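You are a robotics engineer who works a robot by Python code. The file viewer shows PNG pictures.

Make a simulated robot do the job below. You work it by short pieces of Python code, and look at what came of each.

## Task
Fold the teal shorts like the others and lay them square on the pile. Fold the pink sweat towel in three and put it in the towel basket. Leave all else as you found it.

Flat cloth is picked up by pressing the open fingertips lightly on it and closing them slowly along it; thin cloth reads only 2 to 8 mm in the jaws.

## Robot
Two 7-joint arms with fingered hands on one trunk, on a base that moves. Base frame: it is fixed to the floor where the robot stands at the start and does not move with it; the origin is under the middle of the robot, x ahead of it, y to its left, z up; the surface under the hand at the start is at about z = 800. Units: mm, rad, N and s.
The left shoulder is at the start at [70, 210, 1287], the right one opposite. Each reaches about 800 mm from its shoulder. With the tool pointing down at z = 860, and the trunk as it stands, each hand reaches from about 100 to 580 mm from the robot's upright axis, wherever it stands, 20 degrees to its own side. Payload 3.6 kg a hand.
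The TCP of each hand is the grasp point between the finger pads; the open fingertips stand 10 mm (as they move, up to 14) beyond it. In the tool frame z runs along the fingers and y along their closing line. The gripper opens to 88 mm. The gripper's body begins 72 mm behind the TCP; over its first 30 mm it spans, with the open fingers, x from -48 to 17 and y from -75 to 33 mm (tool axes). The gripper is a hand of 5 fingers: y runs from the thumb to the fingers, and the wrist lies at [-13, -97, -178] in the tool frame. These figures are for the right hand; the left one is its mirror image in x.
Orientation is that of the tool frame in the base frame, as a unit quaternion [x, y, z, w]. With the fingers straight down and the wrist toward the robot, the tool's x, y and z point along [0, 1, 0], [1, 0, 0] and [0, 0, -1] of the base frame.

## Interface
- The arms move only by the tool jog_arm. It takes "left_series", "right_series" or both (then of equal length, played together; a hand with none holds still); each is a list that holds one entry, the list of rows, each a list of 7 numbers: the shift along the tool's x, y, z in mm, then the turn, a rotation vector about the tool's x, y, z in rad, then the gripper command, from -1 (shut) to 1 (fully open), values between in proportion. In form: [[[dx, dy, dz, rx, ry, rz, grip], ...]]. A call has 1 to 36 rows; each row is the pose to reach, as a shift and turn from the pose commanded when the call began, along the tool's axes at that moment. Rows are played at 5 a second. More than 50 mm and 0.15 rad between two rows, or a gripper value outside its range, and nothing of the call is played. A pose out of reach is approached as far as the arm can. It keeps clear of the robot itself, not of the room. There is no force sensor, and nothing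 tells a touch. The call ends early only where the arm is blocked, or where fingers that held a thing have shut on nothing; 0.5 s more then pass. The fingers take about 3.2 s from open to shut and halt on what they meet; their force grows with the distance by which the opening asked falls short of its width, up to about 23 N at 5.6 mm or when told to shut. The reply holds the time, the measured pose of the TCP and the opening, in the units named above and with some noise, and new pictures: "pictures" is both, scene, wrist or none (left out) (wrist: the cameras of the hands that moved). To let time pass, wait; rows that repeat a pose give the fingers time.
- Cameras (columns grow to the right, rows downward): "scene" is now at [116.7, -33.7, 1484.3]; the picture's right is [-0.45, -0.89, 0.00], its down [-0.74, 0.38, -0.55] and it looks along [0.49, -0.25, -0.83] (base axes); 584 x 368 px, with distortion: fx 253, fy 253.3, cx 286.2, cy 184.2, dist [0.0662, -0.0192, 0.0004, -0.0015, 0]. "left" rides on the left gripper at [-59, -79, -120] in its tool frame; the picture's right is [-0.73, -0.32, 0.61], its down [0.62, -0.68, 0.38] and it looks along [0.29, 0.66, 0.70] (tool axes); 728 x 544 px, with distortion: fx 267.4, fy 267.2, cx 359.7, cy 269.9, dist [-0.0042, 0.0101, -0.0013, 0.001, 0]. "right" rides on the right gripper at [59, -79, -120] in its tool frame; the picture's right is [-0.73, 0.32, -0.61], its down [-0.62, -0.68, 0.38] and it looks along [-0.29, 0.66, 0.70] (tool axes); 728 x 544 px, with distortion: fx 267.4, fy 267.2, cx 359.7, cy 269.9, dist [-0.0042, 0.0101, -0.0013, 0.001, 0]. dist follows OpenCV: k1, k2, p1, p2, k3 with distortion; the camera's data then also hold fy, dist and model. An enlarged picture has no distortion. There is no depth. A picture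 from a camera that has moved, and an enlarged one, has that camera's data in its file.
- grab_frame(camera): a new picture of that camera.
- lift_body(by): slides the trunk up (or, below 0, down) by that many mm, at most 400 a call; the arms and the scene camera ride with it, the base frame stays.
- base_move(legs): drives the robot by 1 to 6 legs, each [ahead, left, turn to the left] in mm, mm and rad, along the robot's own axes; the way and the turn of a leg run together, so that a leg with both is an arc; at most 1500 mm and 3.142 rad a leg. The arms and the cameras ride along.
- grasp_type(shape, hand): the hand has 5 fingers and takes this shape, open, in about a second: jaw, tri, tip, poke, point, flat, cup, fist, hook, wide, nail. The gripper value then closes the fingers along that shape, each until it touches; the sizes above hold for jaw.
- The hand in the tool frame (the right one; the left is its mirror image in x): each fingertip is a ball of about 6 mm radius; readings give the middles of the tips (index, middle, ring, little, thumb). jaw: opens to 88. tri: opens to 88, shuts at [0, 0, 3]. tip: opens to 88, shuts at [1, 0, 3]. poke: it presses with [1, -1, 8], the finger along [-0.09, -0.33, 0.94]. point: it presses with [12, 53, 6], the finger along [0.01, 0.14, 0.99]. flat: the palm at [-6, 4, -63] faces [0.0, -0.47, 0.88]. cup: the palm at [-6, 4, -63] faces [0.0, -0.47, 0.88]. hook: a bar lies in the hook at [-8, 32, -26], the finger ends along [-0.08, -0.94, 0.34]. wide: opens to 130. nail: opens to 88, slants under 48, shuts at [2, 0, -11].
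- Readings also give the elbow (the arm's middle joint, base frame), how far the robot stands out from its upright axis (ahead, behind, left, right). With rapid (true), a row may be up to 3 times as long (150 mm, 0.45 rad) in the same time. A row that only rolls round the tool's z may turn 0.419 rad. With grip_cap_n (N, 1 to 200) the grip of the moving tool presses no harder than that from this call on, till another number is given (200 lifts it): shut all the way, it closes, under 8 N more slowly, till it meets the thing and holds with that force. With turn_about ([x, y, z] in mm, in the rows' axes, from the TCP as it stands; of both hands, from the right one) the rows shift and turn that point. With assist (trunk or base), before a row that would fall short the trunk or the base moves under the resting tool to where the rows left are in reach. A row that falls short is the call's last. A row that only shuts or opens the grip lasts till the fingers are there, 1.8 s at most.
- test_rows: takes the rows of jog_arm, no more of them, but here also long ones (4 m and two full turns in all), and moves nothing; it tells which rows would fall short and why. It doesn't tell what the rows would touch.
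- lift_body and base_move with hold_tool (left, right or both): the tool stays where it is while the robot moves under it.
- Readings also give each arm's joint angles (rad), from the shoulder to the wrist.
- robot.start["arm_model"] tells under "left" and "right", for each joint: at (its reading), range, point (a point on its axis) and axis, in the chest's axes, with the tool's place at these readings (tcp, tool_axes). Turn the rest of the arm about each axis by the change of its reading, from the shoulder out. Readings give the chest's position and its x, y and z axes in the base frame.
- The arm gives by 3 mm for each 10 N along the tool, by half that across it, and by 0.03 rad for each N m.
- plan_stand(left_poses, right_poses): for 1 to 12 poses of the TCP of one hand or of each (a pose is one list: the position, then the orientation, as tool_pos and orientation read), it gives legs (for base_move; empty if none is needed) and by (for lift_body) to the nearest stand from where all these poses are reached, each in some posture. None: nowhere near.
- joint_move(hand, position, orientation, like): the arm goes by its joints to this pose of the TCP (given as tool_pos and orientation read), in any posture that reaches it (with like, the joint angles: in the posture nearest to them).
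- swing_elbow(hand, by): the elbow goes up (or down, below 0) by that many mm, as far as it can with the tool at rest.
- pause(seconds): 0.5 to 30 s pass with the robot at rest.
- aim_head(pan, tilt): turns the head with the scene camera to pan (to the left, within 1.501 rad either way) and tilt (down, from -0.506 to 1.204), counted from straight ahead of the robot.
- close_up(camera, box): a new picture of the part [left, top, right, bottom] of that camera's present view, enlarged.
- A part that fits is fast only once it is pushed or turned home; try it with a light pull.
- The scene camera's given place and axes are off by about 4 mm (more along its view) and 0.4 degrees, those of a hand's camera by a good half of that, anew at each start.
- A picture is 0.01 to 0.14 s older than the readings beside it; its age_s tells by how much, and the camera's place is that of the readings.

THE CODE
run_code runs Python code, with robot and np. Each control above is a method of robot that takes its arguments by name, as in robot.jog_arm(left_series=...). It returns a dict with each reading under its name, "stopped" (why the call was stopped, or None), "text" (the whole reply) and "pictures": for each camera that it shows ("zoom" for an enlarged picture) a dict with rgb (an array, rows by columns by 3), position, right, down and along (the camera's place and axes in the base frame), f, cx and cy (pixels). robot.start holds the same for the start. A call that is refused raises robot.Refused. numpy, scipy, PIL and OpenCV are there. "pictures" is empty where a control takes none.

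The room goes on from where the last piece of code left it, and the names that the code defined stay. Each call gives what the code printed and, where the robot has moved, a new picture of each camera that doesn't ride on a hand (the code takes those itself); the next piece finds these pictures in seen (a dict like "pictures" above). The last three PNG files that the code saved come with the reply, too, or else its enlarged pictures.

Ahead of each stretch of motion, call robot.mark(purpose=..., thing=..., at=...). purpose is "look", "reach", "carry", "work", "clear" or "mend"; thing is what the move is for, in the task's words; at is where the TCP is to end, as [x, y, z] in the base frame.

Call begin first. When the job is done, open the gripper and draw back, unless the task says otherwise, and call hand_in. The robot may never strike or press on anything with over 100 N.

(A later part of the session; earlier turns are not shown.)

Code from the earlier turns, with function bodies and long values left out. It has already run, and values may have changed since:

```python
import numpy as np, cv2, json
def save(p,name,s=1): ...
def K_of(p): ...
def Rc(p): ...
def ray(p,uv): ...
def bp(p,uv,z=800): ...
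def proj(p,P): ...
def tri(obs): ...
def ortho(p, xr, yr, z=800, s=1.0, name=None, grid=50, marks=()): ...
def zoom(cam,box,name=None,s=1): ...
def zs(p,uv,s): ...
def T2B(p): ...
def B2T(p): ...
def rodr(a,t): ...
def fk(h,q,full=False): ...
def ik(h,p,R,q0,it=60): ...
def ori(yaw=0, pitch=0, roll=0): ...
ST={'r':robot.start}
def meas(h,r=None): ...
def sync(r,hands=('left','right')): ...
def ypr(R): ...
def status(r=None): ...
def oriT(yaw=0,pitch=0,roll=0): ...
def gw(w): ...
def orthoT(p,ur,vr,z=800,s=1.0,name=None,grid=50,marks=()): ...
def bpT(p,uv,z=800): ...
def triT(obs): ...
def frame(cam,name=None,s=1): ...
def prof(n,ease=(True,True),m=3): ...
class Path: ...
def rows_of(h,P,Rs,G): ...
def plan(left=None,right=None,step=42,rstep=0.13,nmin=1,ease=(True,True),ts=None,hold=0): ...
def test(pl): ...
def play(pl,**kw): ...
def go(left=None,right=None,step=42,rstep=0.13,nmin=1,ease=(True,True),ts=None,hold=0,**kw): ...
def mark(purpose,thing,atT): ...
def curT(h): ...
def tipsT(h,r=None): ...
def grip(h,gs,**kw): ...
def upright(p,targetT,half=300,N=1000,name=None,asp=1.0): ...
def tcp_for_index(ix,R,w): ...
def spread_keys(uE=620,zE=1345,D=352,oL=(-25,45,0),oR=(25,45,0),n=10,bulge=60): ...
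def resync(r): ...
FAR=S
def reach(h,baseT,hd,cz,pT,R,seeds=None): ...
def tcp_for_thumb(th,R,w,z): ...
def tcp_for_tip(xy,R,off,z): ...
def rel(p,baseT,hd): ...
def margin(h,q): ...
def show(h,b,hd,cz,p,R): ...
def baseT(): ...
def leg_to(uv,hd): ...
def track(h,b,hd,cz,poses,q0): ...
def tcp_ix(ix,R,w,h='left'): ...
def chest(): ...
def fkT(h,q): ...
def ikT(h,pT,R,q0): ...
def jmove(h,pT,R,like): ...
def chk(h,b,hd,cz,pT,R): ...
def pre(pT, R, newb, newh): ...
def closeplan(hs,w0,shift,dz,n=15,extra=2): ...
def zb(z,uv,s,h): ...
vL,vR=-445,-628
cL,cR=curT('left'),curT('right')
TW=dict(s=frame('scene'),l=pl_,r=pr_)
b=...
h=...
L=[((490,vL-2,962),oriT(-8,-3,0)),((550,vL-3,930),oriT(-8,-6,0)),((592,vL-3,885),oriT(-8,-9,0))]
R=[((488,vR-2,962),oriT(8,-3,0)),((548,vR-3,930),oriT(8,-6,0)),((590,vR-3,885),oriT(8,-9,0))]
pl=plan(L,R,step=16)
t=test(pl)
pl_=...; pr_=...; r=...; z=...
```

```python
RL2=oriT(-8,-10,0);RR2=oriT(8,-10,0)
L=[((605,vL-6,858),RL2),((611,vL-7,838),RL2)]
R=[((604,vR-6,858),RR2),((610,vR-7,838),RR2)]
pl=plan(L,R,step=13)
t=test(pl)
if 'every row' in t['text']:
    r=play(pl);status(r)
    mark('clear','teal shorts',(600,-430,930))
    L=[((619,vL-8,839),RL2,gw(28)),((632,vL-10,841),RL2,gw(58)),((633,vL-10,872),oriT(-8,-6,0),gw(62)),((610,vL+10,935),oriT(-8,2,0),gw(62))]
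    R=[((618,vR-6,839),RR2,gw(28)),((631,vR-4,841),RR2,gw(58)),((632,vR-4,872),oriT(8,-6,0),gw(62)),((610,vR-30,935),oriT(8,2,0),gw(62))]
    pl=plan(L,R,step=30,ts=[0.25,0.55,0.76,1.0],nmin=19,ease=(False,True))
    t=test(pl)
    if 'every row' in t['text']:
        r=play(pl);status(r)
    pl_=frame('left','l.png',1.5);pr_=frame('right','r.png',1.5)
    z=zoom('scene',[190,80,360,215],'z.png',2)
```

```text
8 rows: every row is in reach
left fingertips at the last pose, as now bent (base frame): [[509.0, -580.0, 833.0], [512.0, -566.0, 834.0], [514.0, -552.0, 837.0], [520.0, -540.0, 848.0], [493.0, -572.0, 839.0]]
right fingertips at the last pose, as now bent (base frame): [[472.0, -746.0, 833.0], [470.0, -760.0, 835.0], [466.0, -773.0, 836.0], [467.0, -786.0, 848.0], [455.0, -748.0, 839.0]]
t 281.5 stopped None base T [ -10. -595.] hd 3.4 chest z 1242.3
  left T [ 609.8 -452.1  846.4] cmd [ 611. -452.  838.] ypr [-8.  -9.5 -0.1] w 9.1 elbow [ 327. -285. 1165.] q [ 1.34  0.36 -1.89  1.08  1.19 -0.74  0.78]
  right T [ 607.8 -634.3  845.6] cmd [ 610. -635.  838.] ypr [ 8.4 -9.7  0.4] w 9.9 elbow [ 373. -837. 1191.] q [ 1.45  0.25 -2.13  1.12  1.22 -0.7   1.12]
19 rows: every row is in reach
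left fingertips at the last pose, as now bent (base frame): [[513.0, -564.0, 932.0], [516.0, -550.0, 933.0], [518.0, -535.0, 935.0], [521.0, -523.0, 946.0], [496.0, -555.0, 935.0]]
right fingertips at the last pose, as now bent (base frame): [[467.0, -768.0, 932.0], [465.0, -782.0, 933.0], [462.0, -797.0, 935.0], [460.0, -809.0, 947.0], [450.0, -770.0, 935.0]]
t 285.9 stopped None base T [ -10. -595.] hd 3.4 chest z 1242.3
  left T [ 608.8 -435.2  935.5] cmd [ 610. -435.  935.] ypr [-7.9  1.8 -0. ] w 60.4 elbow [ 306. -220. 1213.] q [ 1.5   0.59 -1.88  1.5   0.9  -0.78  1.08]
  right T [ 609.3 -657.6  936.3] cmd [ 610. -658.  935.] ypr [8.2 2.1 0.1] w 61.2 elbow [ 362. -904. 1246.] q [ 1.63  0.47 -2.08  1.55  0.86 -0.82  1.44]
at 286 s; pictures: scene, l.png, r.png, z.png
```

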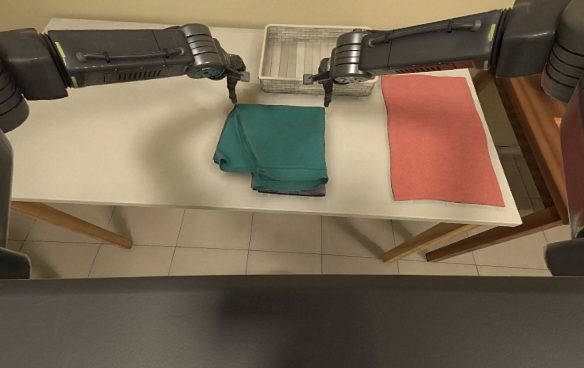

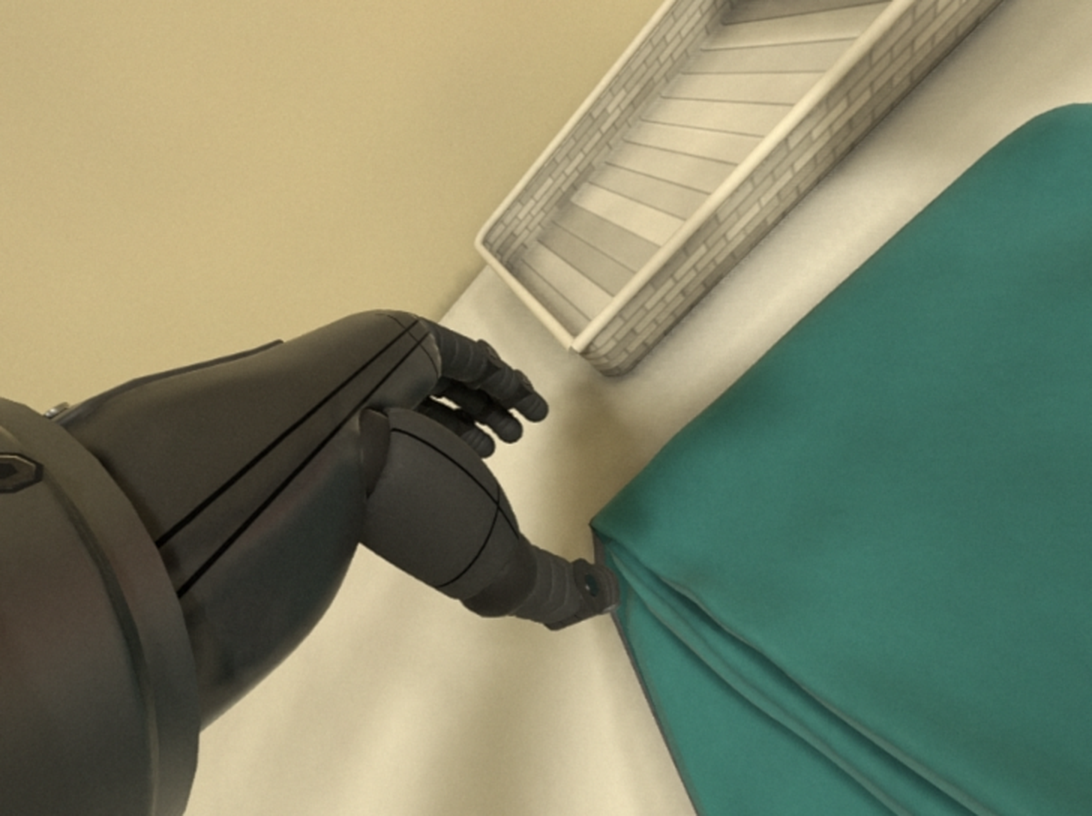

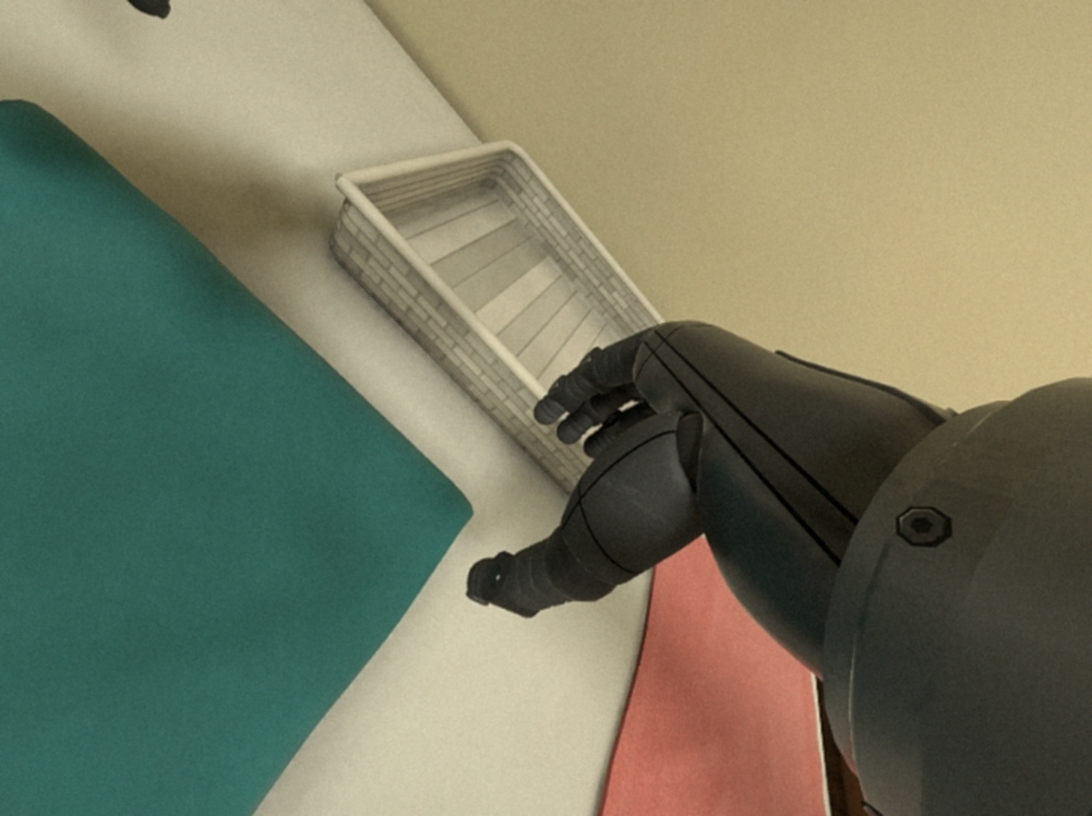

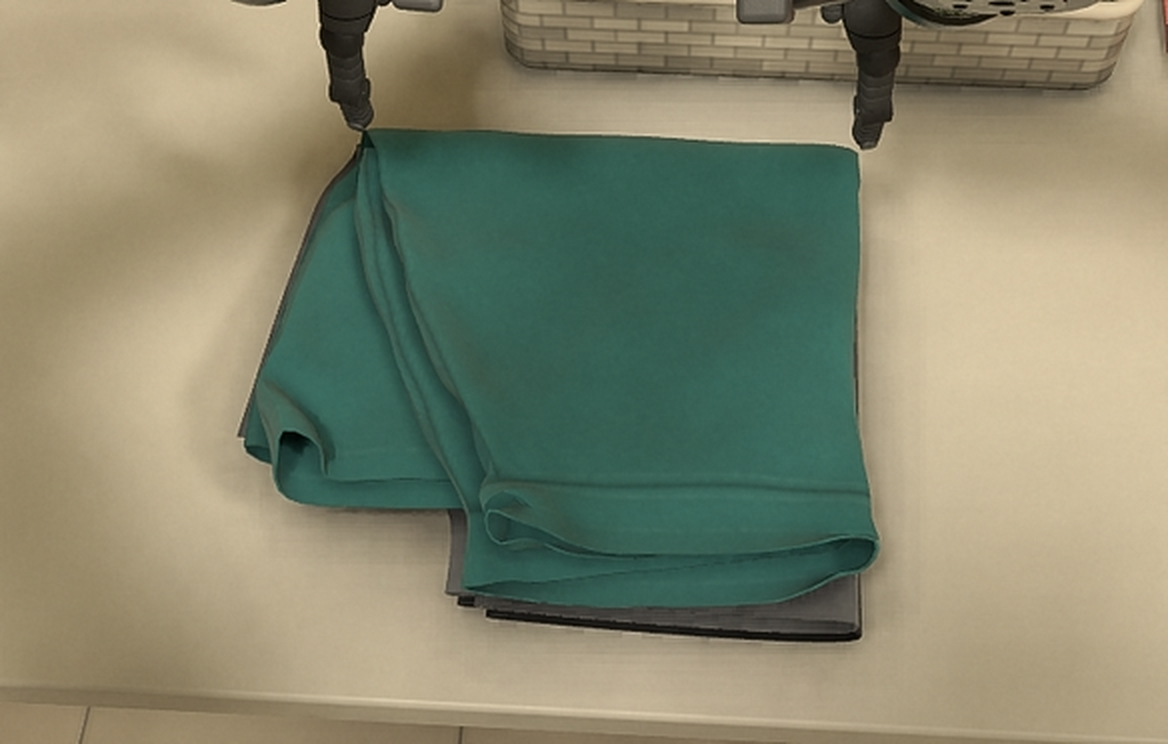

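```python
print('teal FL',triT([zs(pl_,(592,523),1.5),zs(z,(366,130),2)]),'FR',triT([zs(pr_,(472,512),1.5),zs(z,(857,153),2),zs(pl_,(1075,104),1.5)]))
for h in (850,860):
    print(h,[zb(pl_,uv,1.5,h)[:2].tolist() for uv in [(592,523),(700,413),(850,278),(1000,140)]],[zb(pr_,uv,1.5,h)[:2].tolist() for uv in [(60,125),(200,243),(350,385),(465,497)]])
for h in (826,835): print(h,zb(TW['l'],(650,178),1.5,h),zb(TW['r'],(584,350),1.5,h),'|',zb(TW['l'],(497,348),1.5,h),zb(TW['r'],(441,185),1.5,h))
print('pile waist',[zb(z,uv,2,828) for uv in [(447,592),(857,622)]],'teal',[zb(z,uv,2,835) for uv in [(465,586),(680,607),(878,555),(680,555)]])
orthoT(z,(330,720),(-740,-320),z=835,s=2.2,name='o.png')
zt=zoom('scene',[365,55,535,230],'zt.png',2)
orthoT(zt,(320,880),(-1200,-800),z=803,s=1.7,name='o2.png')
```

```text
teal FL (array([ 620.1, -416.6,  871.7]), [1.0, 1.0]) FR (array([ 617.7, -667.4,  871.9]), [3.3, 2.6, 4.0])
850 [[632.0, -410.0], [636.0, -496.0], [635.0, -592.0], [635.0, -670.0]] [[635.0, -413.0], [639.0, -479.0], [639.0, -575.0], [637.0, -664.0]]
860 [[626.0, -413.0], [630.0, -496.0], [629.0, -587.0], [629.0, -661.0]] [[629.0, -423.0], [633.0, -485.0], [633.0, -577.0], [631.0, -661.0]]
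826 [ 647. -683.  826.] [ 644. -671.  826.] | [ 648. -405.  826.] [ 648. -403.  826.]
835 [ 633. -677.  835.] [ 630. -668.  835.] | [ 634. -407.  835.] [ 634. -408.  835.]
pile waist [array([ 380., -481.,  828.]), array([ 376., -674.,  828.])] teal [array([ 380., -490.,  835.]), array([ 375., -591.,  835.]), array([ 408., -683.,  835.]), array([ 402., -590.,  835.])]
at 286 s; pictures: o.png, zt.png, o2.png
```

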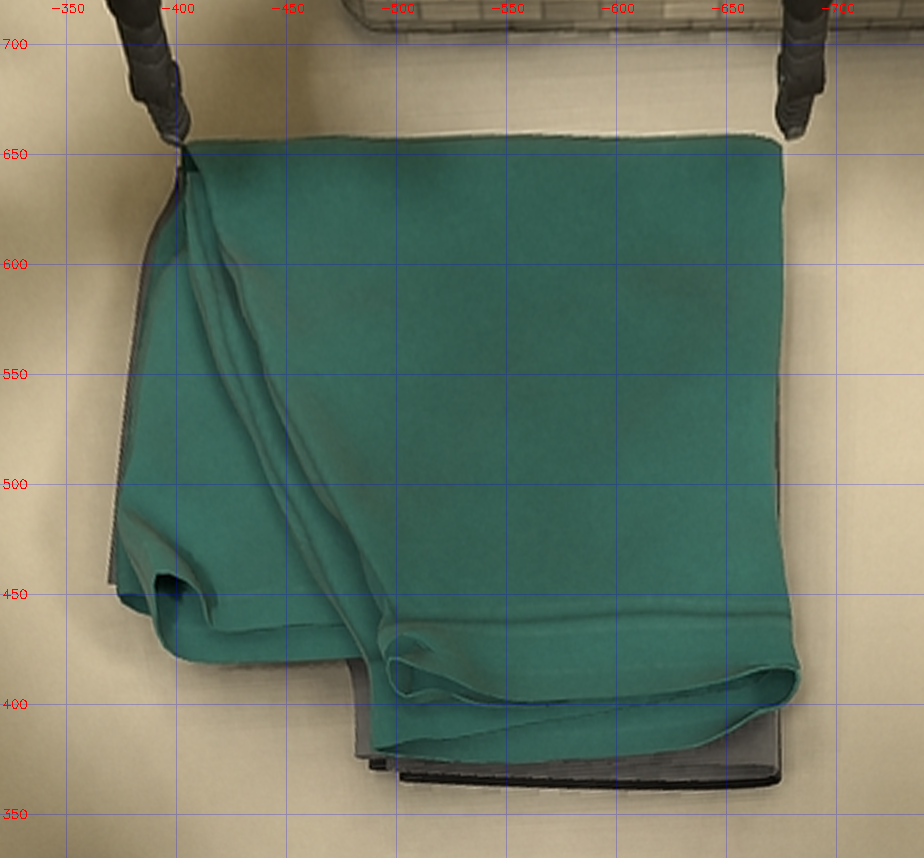

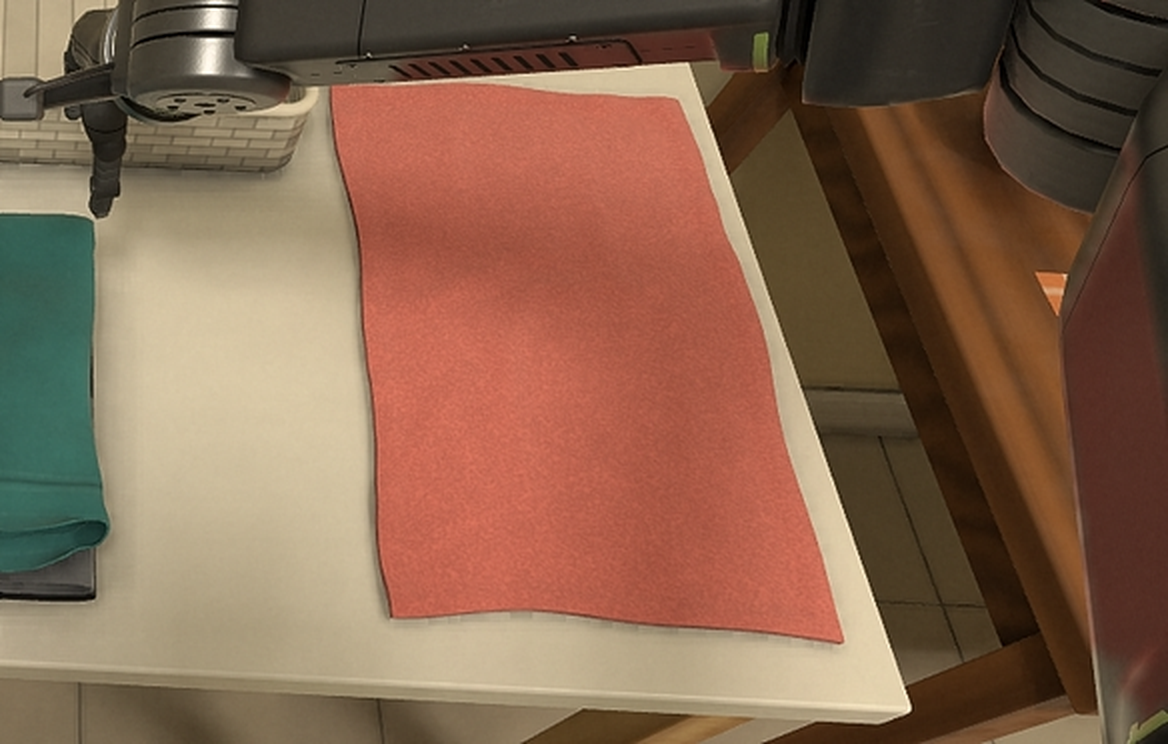

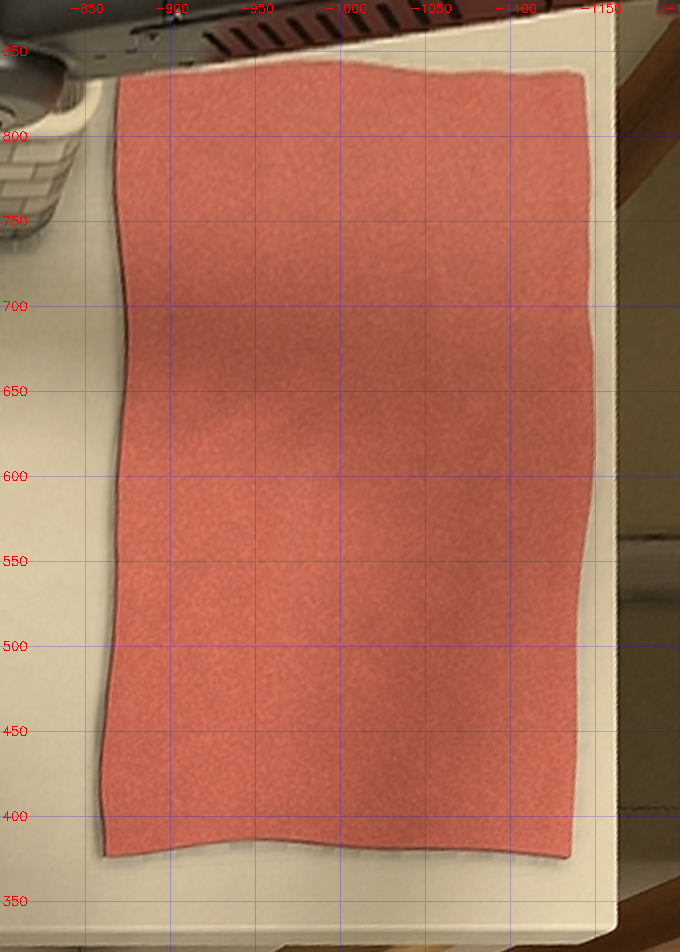

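```python
save(robot.start['pictures']['scene'],'a.png',2)
save(TW['s'],'b.png',2)
orthoT(TW['s'],(-300,1100),(-2200,-300),z=0,s=0.55,name='c.png',grid=100)
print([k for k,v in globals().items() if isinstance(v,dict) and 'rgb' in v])
```

```text
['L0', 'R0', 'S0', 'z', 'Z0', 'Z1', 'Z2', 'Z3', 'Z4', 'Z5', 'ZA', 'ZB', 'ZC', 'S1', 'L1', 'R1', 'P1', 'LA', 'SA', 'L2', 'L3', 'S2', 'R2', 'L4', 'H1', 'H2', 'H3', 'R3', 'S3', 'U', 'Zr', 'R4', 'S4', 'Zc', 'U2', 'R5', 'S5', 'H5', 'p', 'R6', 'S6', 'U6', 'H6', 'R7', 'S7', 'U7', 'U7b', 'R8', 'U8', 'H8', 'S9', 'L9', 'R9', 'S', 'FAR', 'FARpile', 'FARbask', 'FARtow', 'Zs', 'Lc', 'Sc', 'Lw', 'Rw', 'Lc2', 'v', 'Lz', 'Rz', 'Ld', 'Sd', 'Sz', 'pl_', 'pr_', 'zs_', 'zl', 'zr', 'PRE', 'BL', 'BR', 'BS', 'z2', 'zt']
at 286 s; pictures: a.png, b.png, c.png
```

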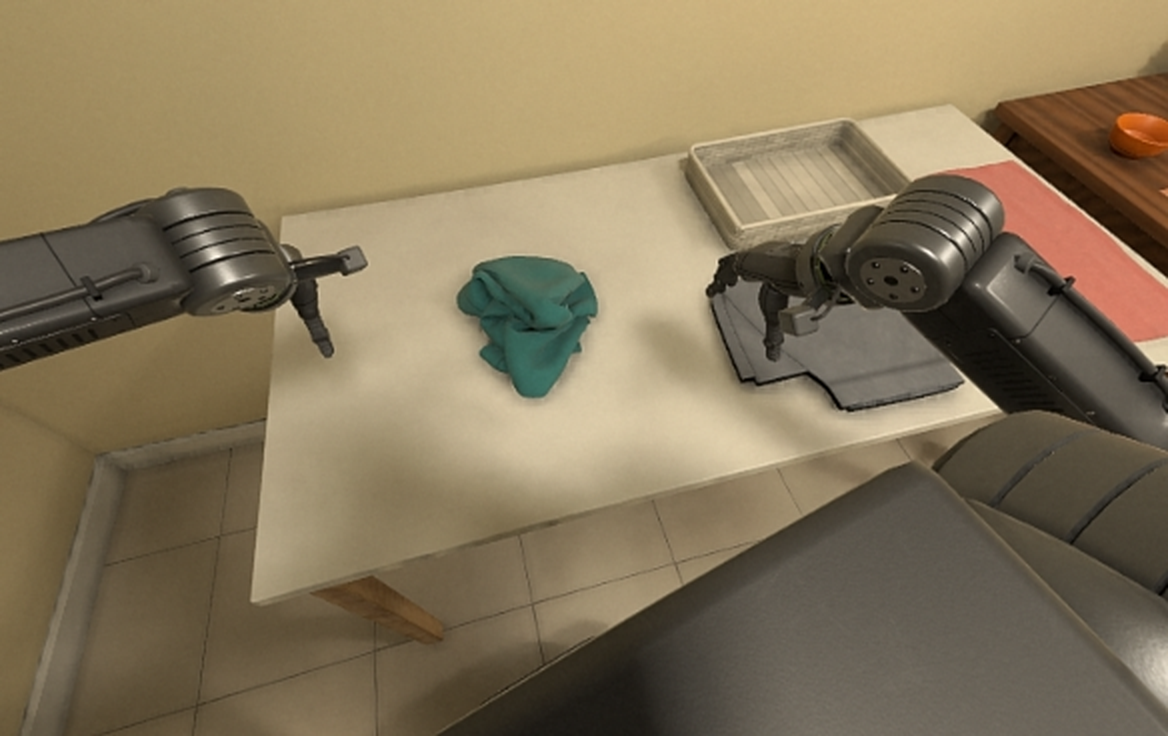

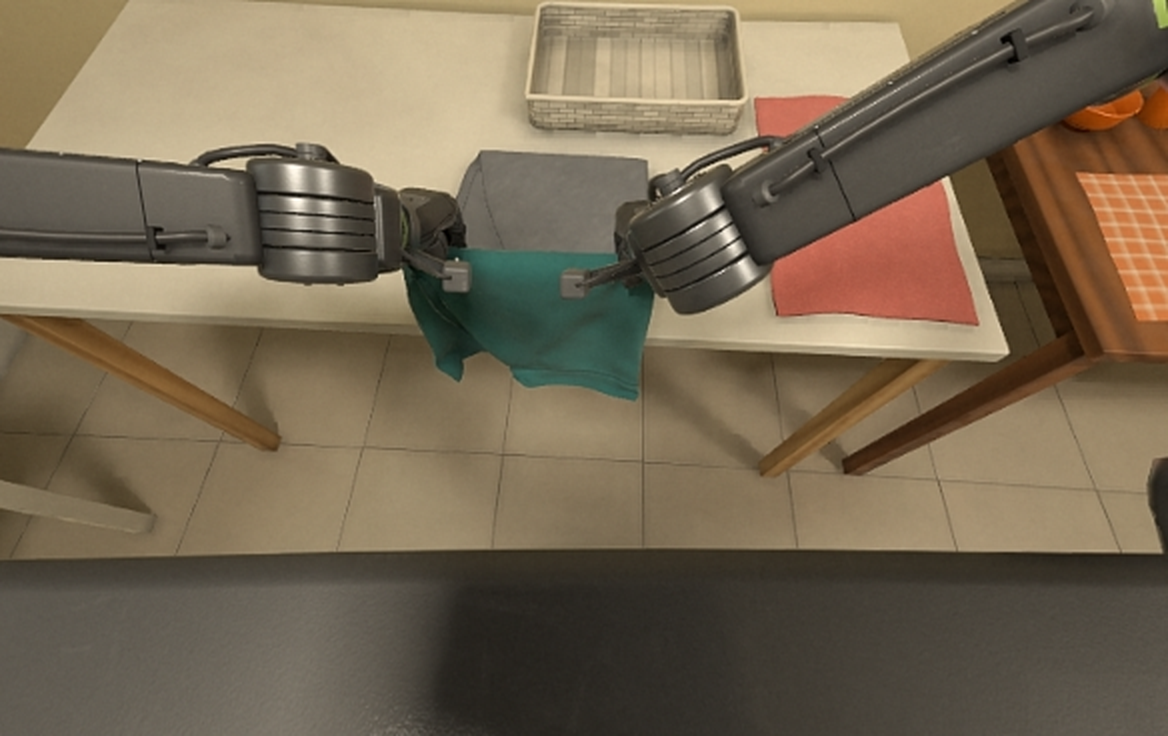

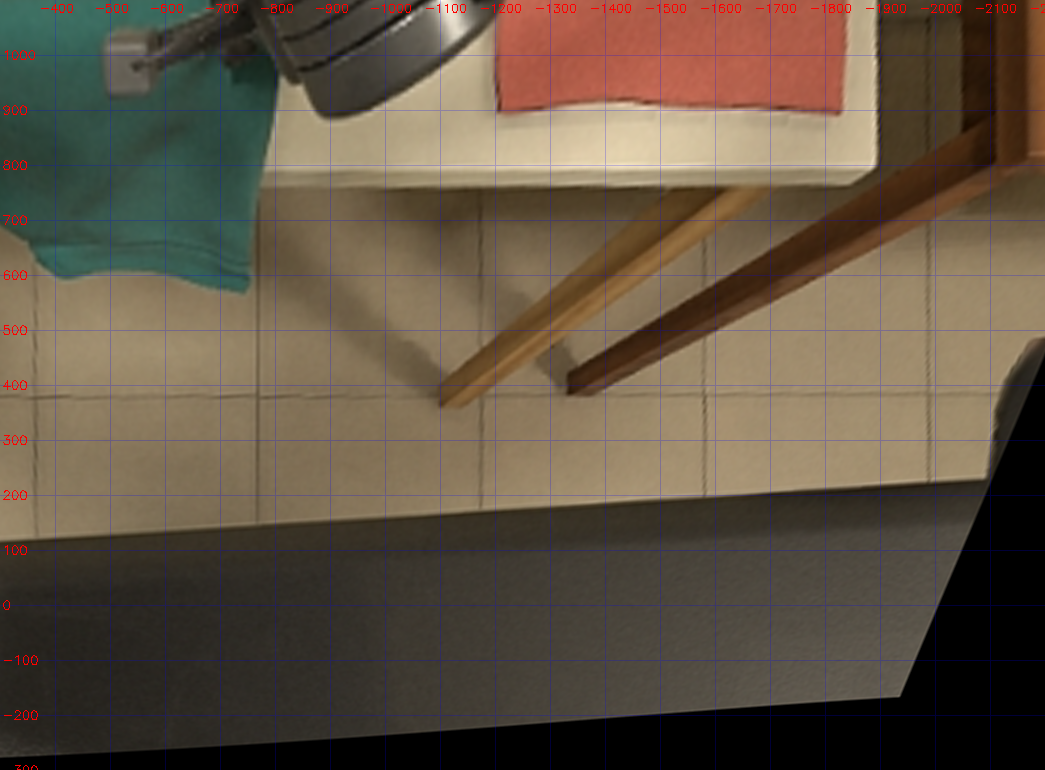

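```python
for k,v in list(globals().items()):
    if isinstance(v,dict) and 'rgb' in v and 'along' in v and v['position'][2]>1300:
        a=B2T(v['along'])
        if a[1]<-0.45: print(k,B2T(v['position']).round(0),a.round(2),v['rgb'].shape,round(v['f']))
save(FAR,'a.png',2)
```

```text
at 286 s; pictures: a.png
```

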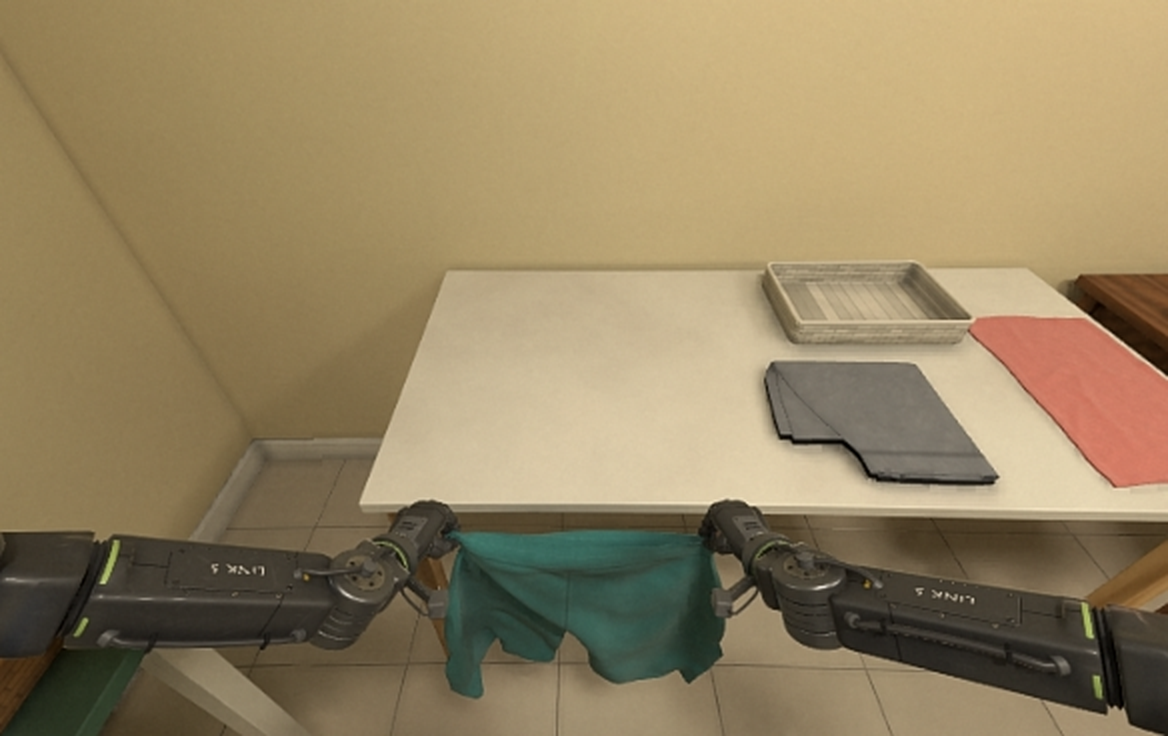

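```python
mark('look','pink sweat towel',curT('right'))
r=robot.aim_head(pan=-1.35,tilt=0.65);ST['r']=r
HR=r['pictures']['scene'];save(HR,'a.png',2)
```

```text
at 288 s; pictures: scene, a.png
```

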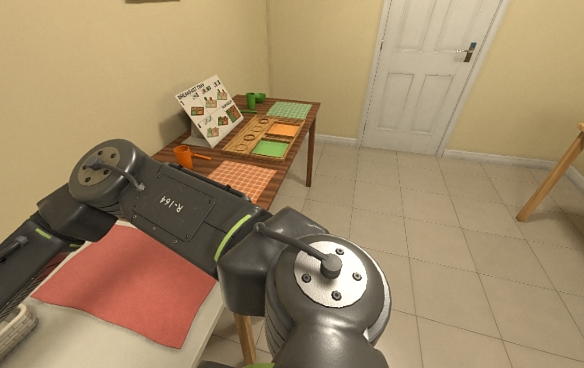

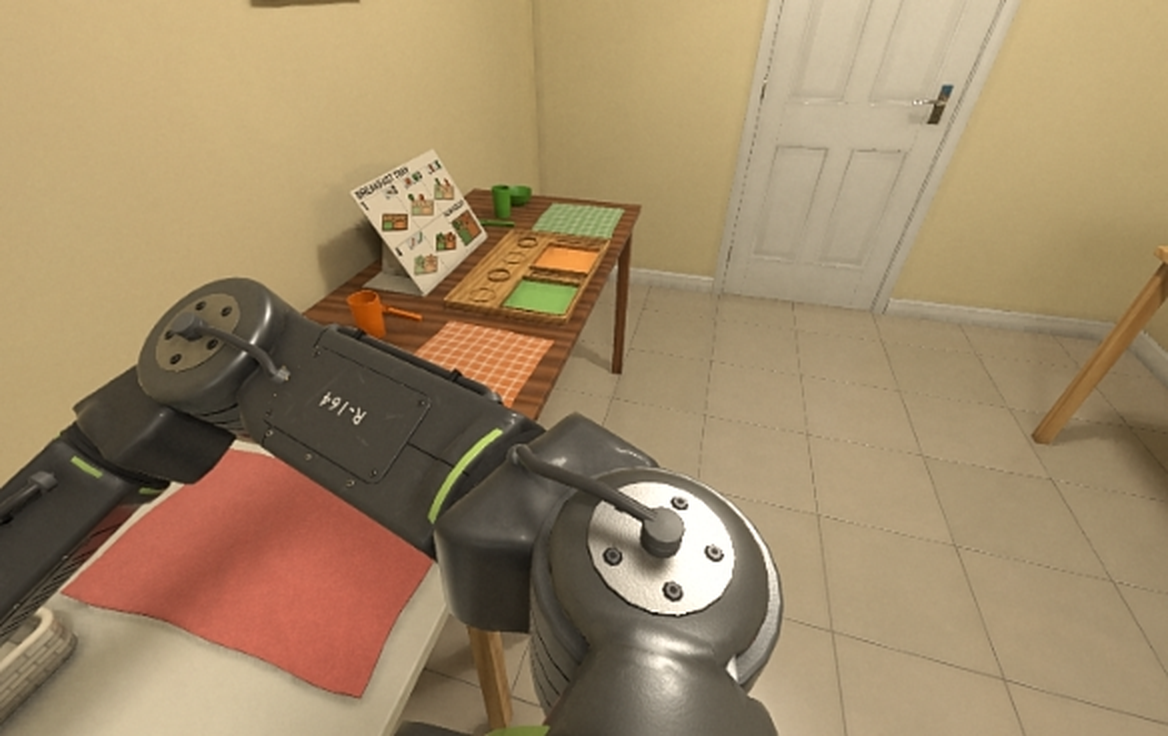

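```python
r=robot.aim_head(pan=0.0,tilt=1.0);ST['r']=r
mark('reach','pink sweat towel',(526,-905,812))
r=robot.base_move(legs=[leg_to((-95,-1008),0.0)]);ST['r']=r;resync(r)
p=frame('scene','s.png',2)
pl_=frame('left','l.png',1.5);pr_=frame('right','r.png',1.5)
```

```text
t 292.8 stopped None base T [  -95. -1015.] hd 0.4 chest z 1242.3
  left T [ 533.1 -883.2  936. ] cmd [ 533.1 -883.2  936. ] ypr [-11.    1.8   0. ] w 60.4 elbow [ 242. -651. 1213.] q [ 1.5   0.59 -1.88  1.5   0.9  -0.78  1.08]
  right T [  521.1 -1106.    936.2] cmd [  521.1 -1106.    936.2] ypr [5.1 2.1 0.1] w 61.2 elbow [  261. -1337.  1246.] q [ 1.63  0.48 -2.09  1.55  0.86 -0.82  1.44]
at 293 s; pictures: scene, s.png, l.png, r.png
```

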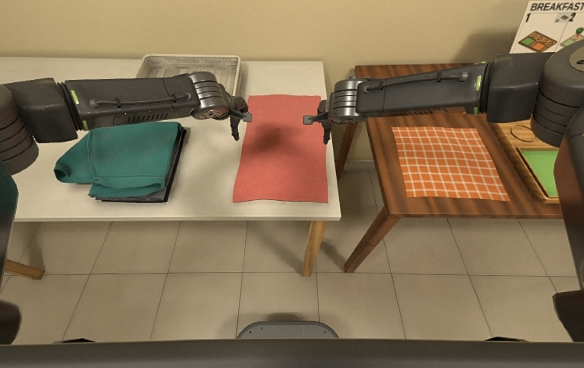

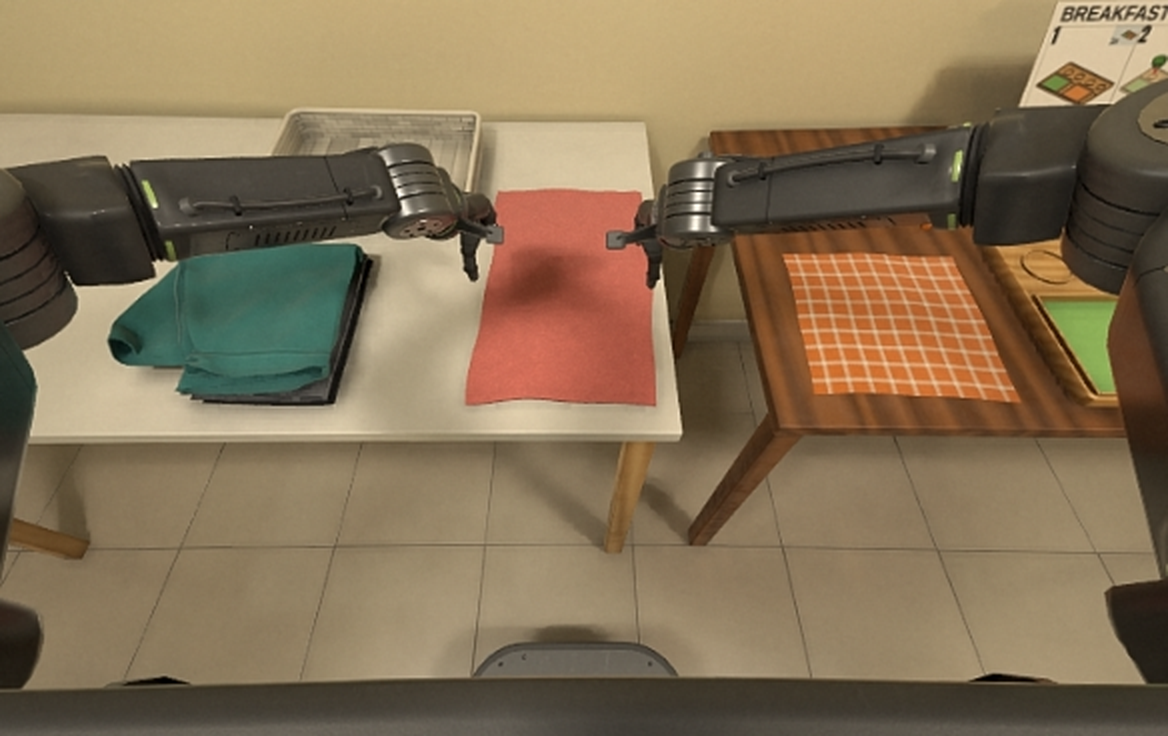

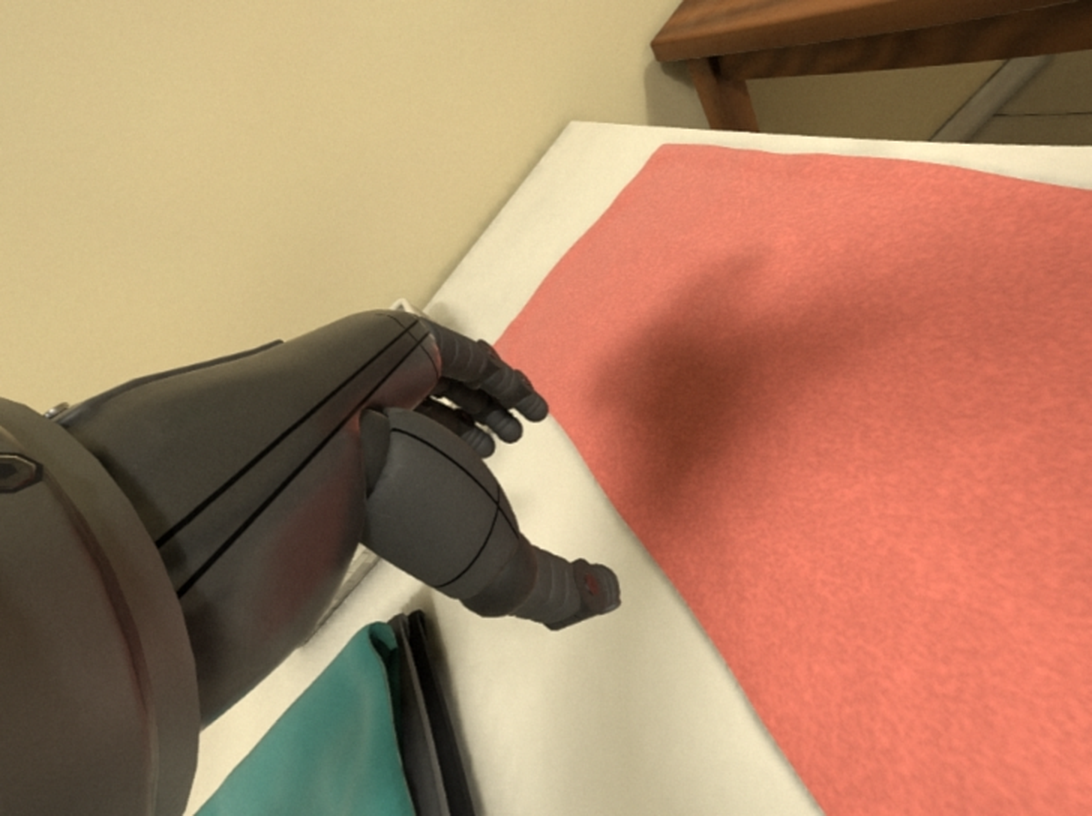

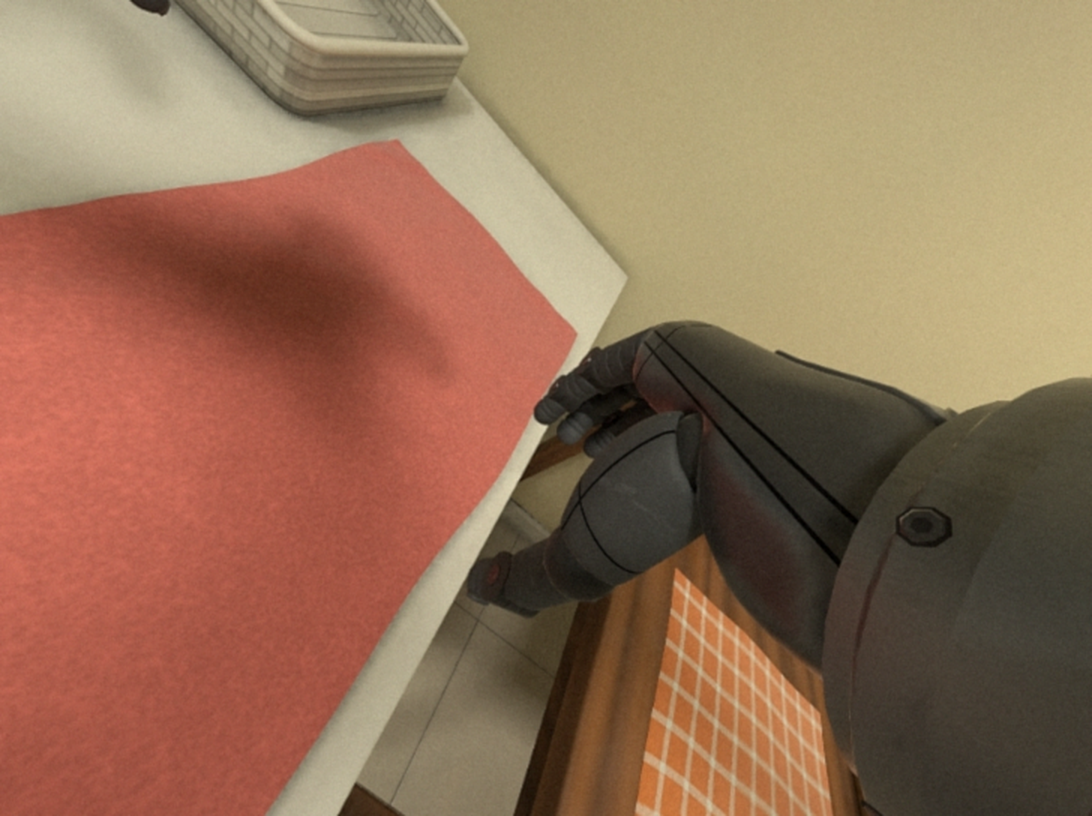

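```python
zt=zoom('scene',[215,85,355,215])
orthoT(zt,(320,880),(-1200,-800),z=803,s=1.6,name='o.png')
print('far right',triT([zs(pl_,(663,145),1.5),zs(pr_,(577,335),1.5)]),zb(pl_,(663,145),1.5,804),zb(pr_,(577,335),1.5,804),zb(p,(640,191),2,804))
print('far left',zb(pr_,(399,140),1.5,804),zb(p,(498,191),2,804))
print('table corner',triT([zs(pl_,(572,122),1.5),zs(pr_,(628,278),1.5)]))
print('left edge',[zb(pl_,uv,1.5,804)[:2].tolist() for uv in [(560,425),(680,592),(820,812)]])
print('right edge',[zb(pr_,uv,1.5,804)[:2].tolist() for uv in [(500,478),(400,612),(272,810)]])
print('near',zb(p,(467,405),2,804),zb(p,(656,405),2,804))
zp=zoom('scene',[45,110,200,215],'zp.png',2)
```

```text
far right (array([  807.4, -1131.4,   815.7]), [1.4, 1.4]) [  828. -1143.   804.] [  823. -1135.   804.] [  834. -1134.   804.]
far left [ 829. -866.  804.] [ 832. -865.  804.]
table corner (array([ 1022.9, -1154.3,   811.6]), [1.9, 1.9])
left edge [[671.0, -871.0], [514.0, -863.0], [421.0, -852.0]]
right edge [[606.0, -1142.0], [493.0, -1131.0], [409.0, -1130.0]]
near [ 373. -859.  804.] [  374. -1127.   804.]
at 293 s; pictures: o.png, zp.png
```

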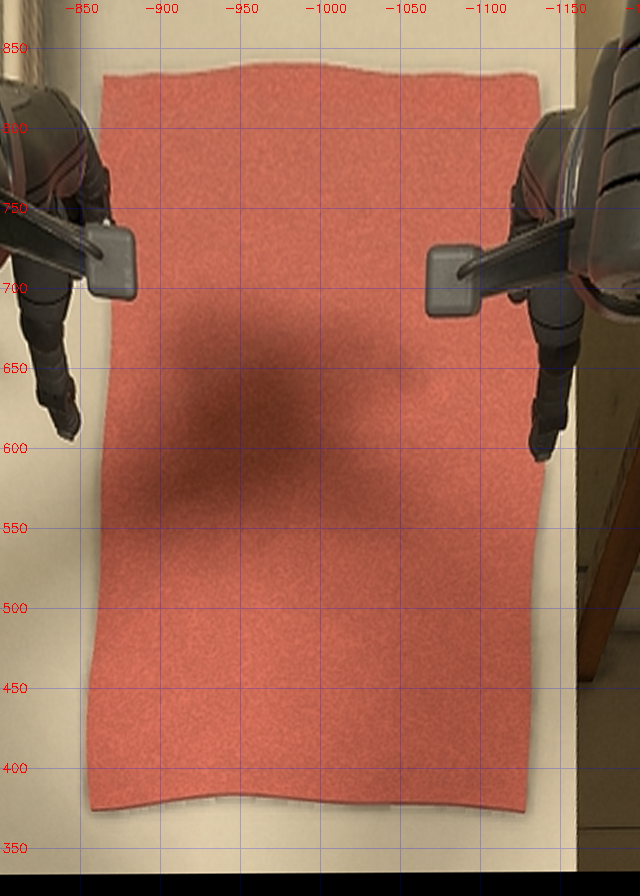

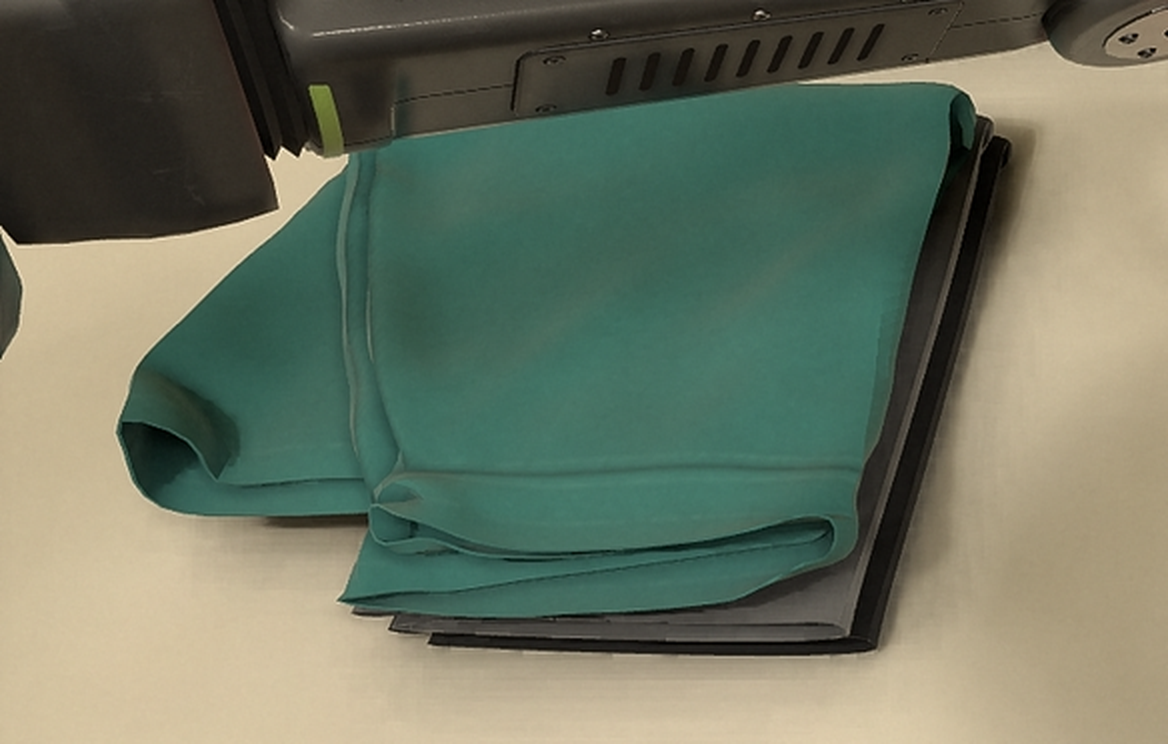

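```python
RLt=oriT(-3,0,0);RRt=oriT(3,0,0)
vL,vR=-899,-1097
L=[((522,vL+3,860),RLt,gw(78)),((521,vL,825),RLt,gw(78))]
R=[((521,vR-2,860),RRt,gw(78)),((521,vR,825),RRt,gw(78))]
pl=plan(L,R,step=30,ease=(True,False))
for h,v in (('left',vL),('right',vR)):
    P,Rs,G=pl[h];ex=np.array([T2B((521,v,z_)) for z_ in (816,811.5,810)])
    pl[h]=(np.r_[P,ex],np.r_[Rs,[Rs[-1]]*3],np.r_[G,[G[-1]]*3])
t=test(pl)
if 'every row' in t['text']:
    r=play(pl);status(r)
    print(tipsT('left'),tipsT('right'))
    pl_=frame('left','l.png',1.5);pr_=frame('right','r.png',1.5)
```

```text
9 rows: every row is in reach
left fingertips at the last pose, as now bent (base frame): [[351.0, -1003.0, 807.0], [355.0, -988.0, 807.0], [360.0, -975.0, 810.0], [362.0, -964.0, 820.0], [281.0, -978.0, 808.0]]
right fingertips at the last pose, as now bent (base frame): [[313.0, -1183.0, 807.0], [311.0, -1197.0, 807.0], [309.0, -1211.0, 810.0], [309.0, -1224.0, 821.0], [239.0, -1176.0, 808.0]]
t 295.1 stopped None base T [  -95. -1015.] hd 0.4 chest z 1242.2
  left T [ 521.3 -898.2  811.7] cmd [ 521. -899.  810.] ypr [-2.9  0.2  0.1] w 77.1 elbow [ 246. -701. 1139.] q [ 1.24  0.42 -1.89  1.24  0.65 -0.74  1.35]
  right T [  521.3 -1096.4   811.7] cmd [  521. -1097.   810.] ypr [3.2 0.5 0.2] w 77.5 elbow [  265. -1292.  1162.] q [ 1.35  0.32 -2.1   1.22  0.71 -0.69  1.52]
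[[ 566.6 -906.   808.3]
 [ 566.3 -891.5  808.8]
 [ 567.1 -877.2  810.7]
 [ 568.2 -864.   826.1]
 [ 475.  -895.   809.4]] [[  566.2 -1088.5   808.5]
 [  567.5 -1102.9   808.6]
 [  567.4 -1117.1   812. ]
 [  568.2 -1129.7   825.2]
 [  475.8 -1099.2   808.8]]
at 295 s; pictures: scene, l.png, r.png
```

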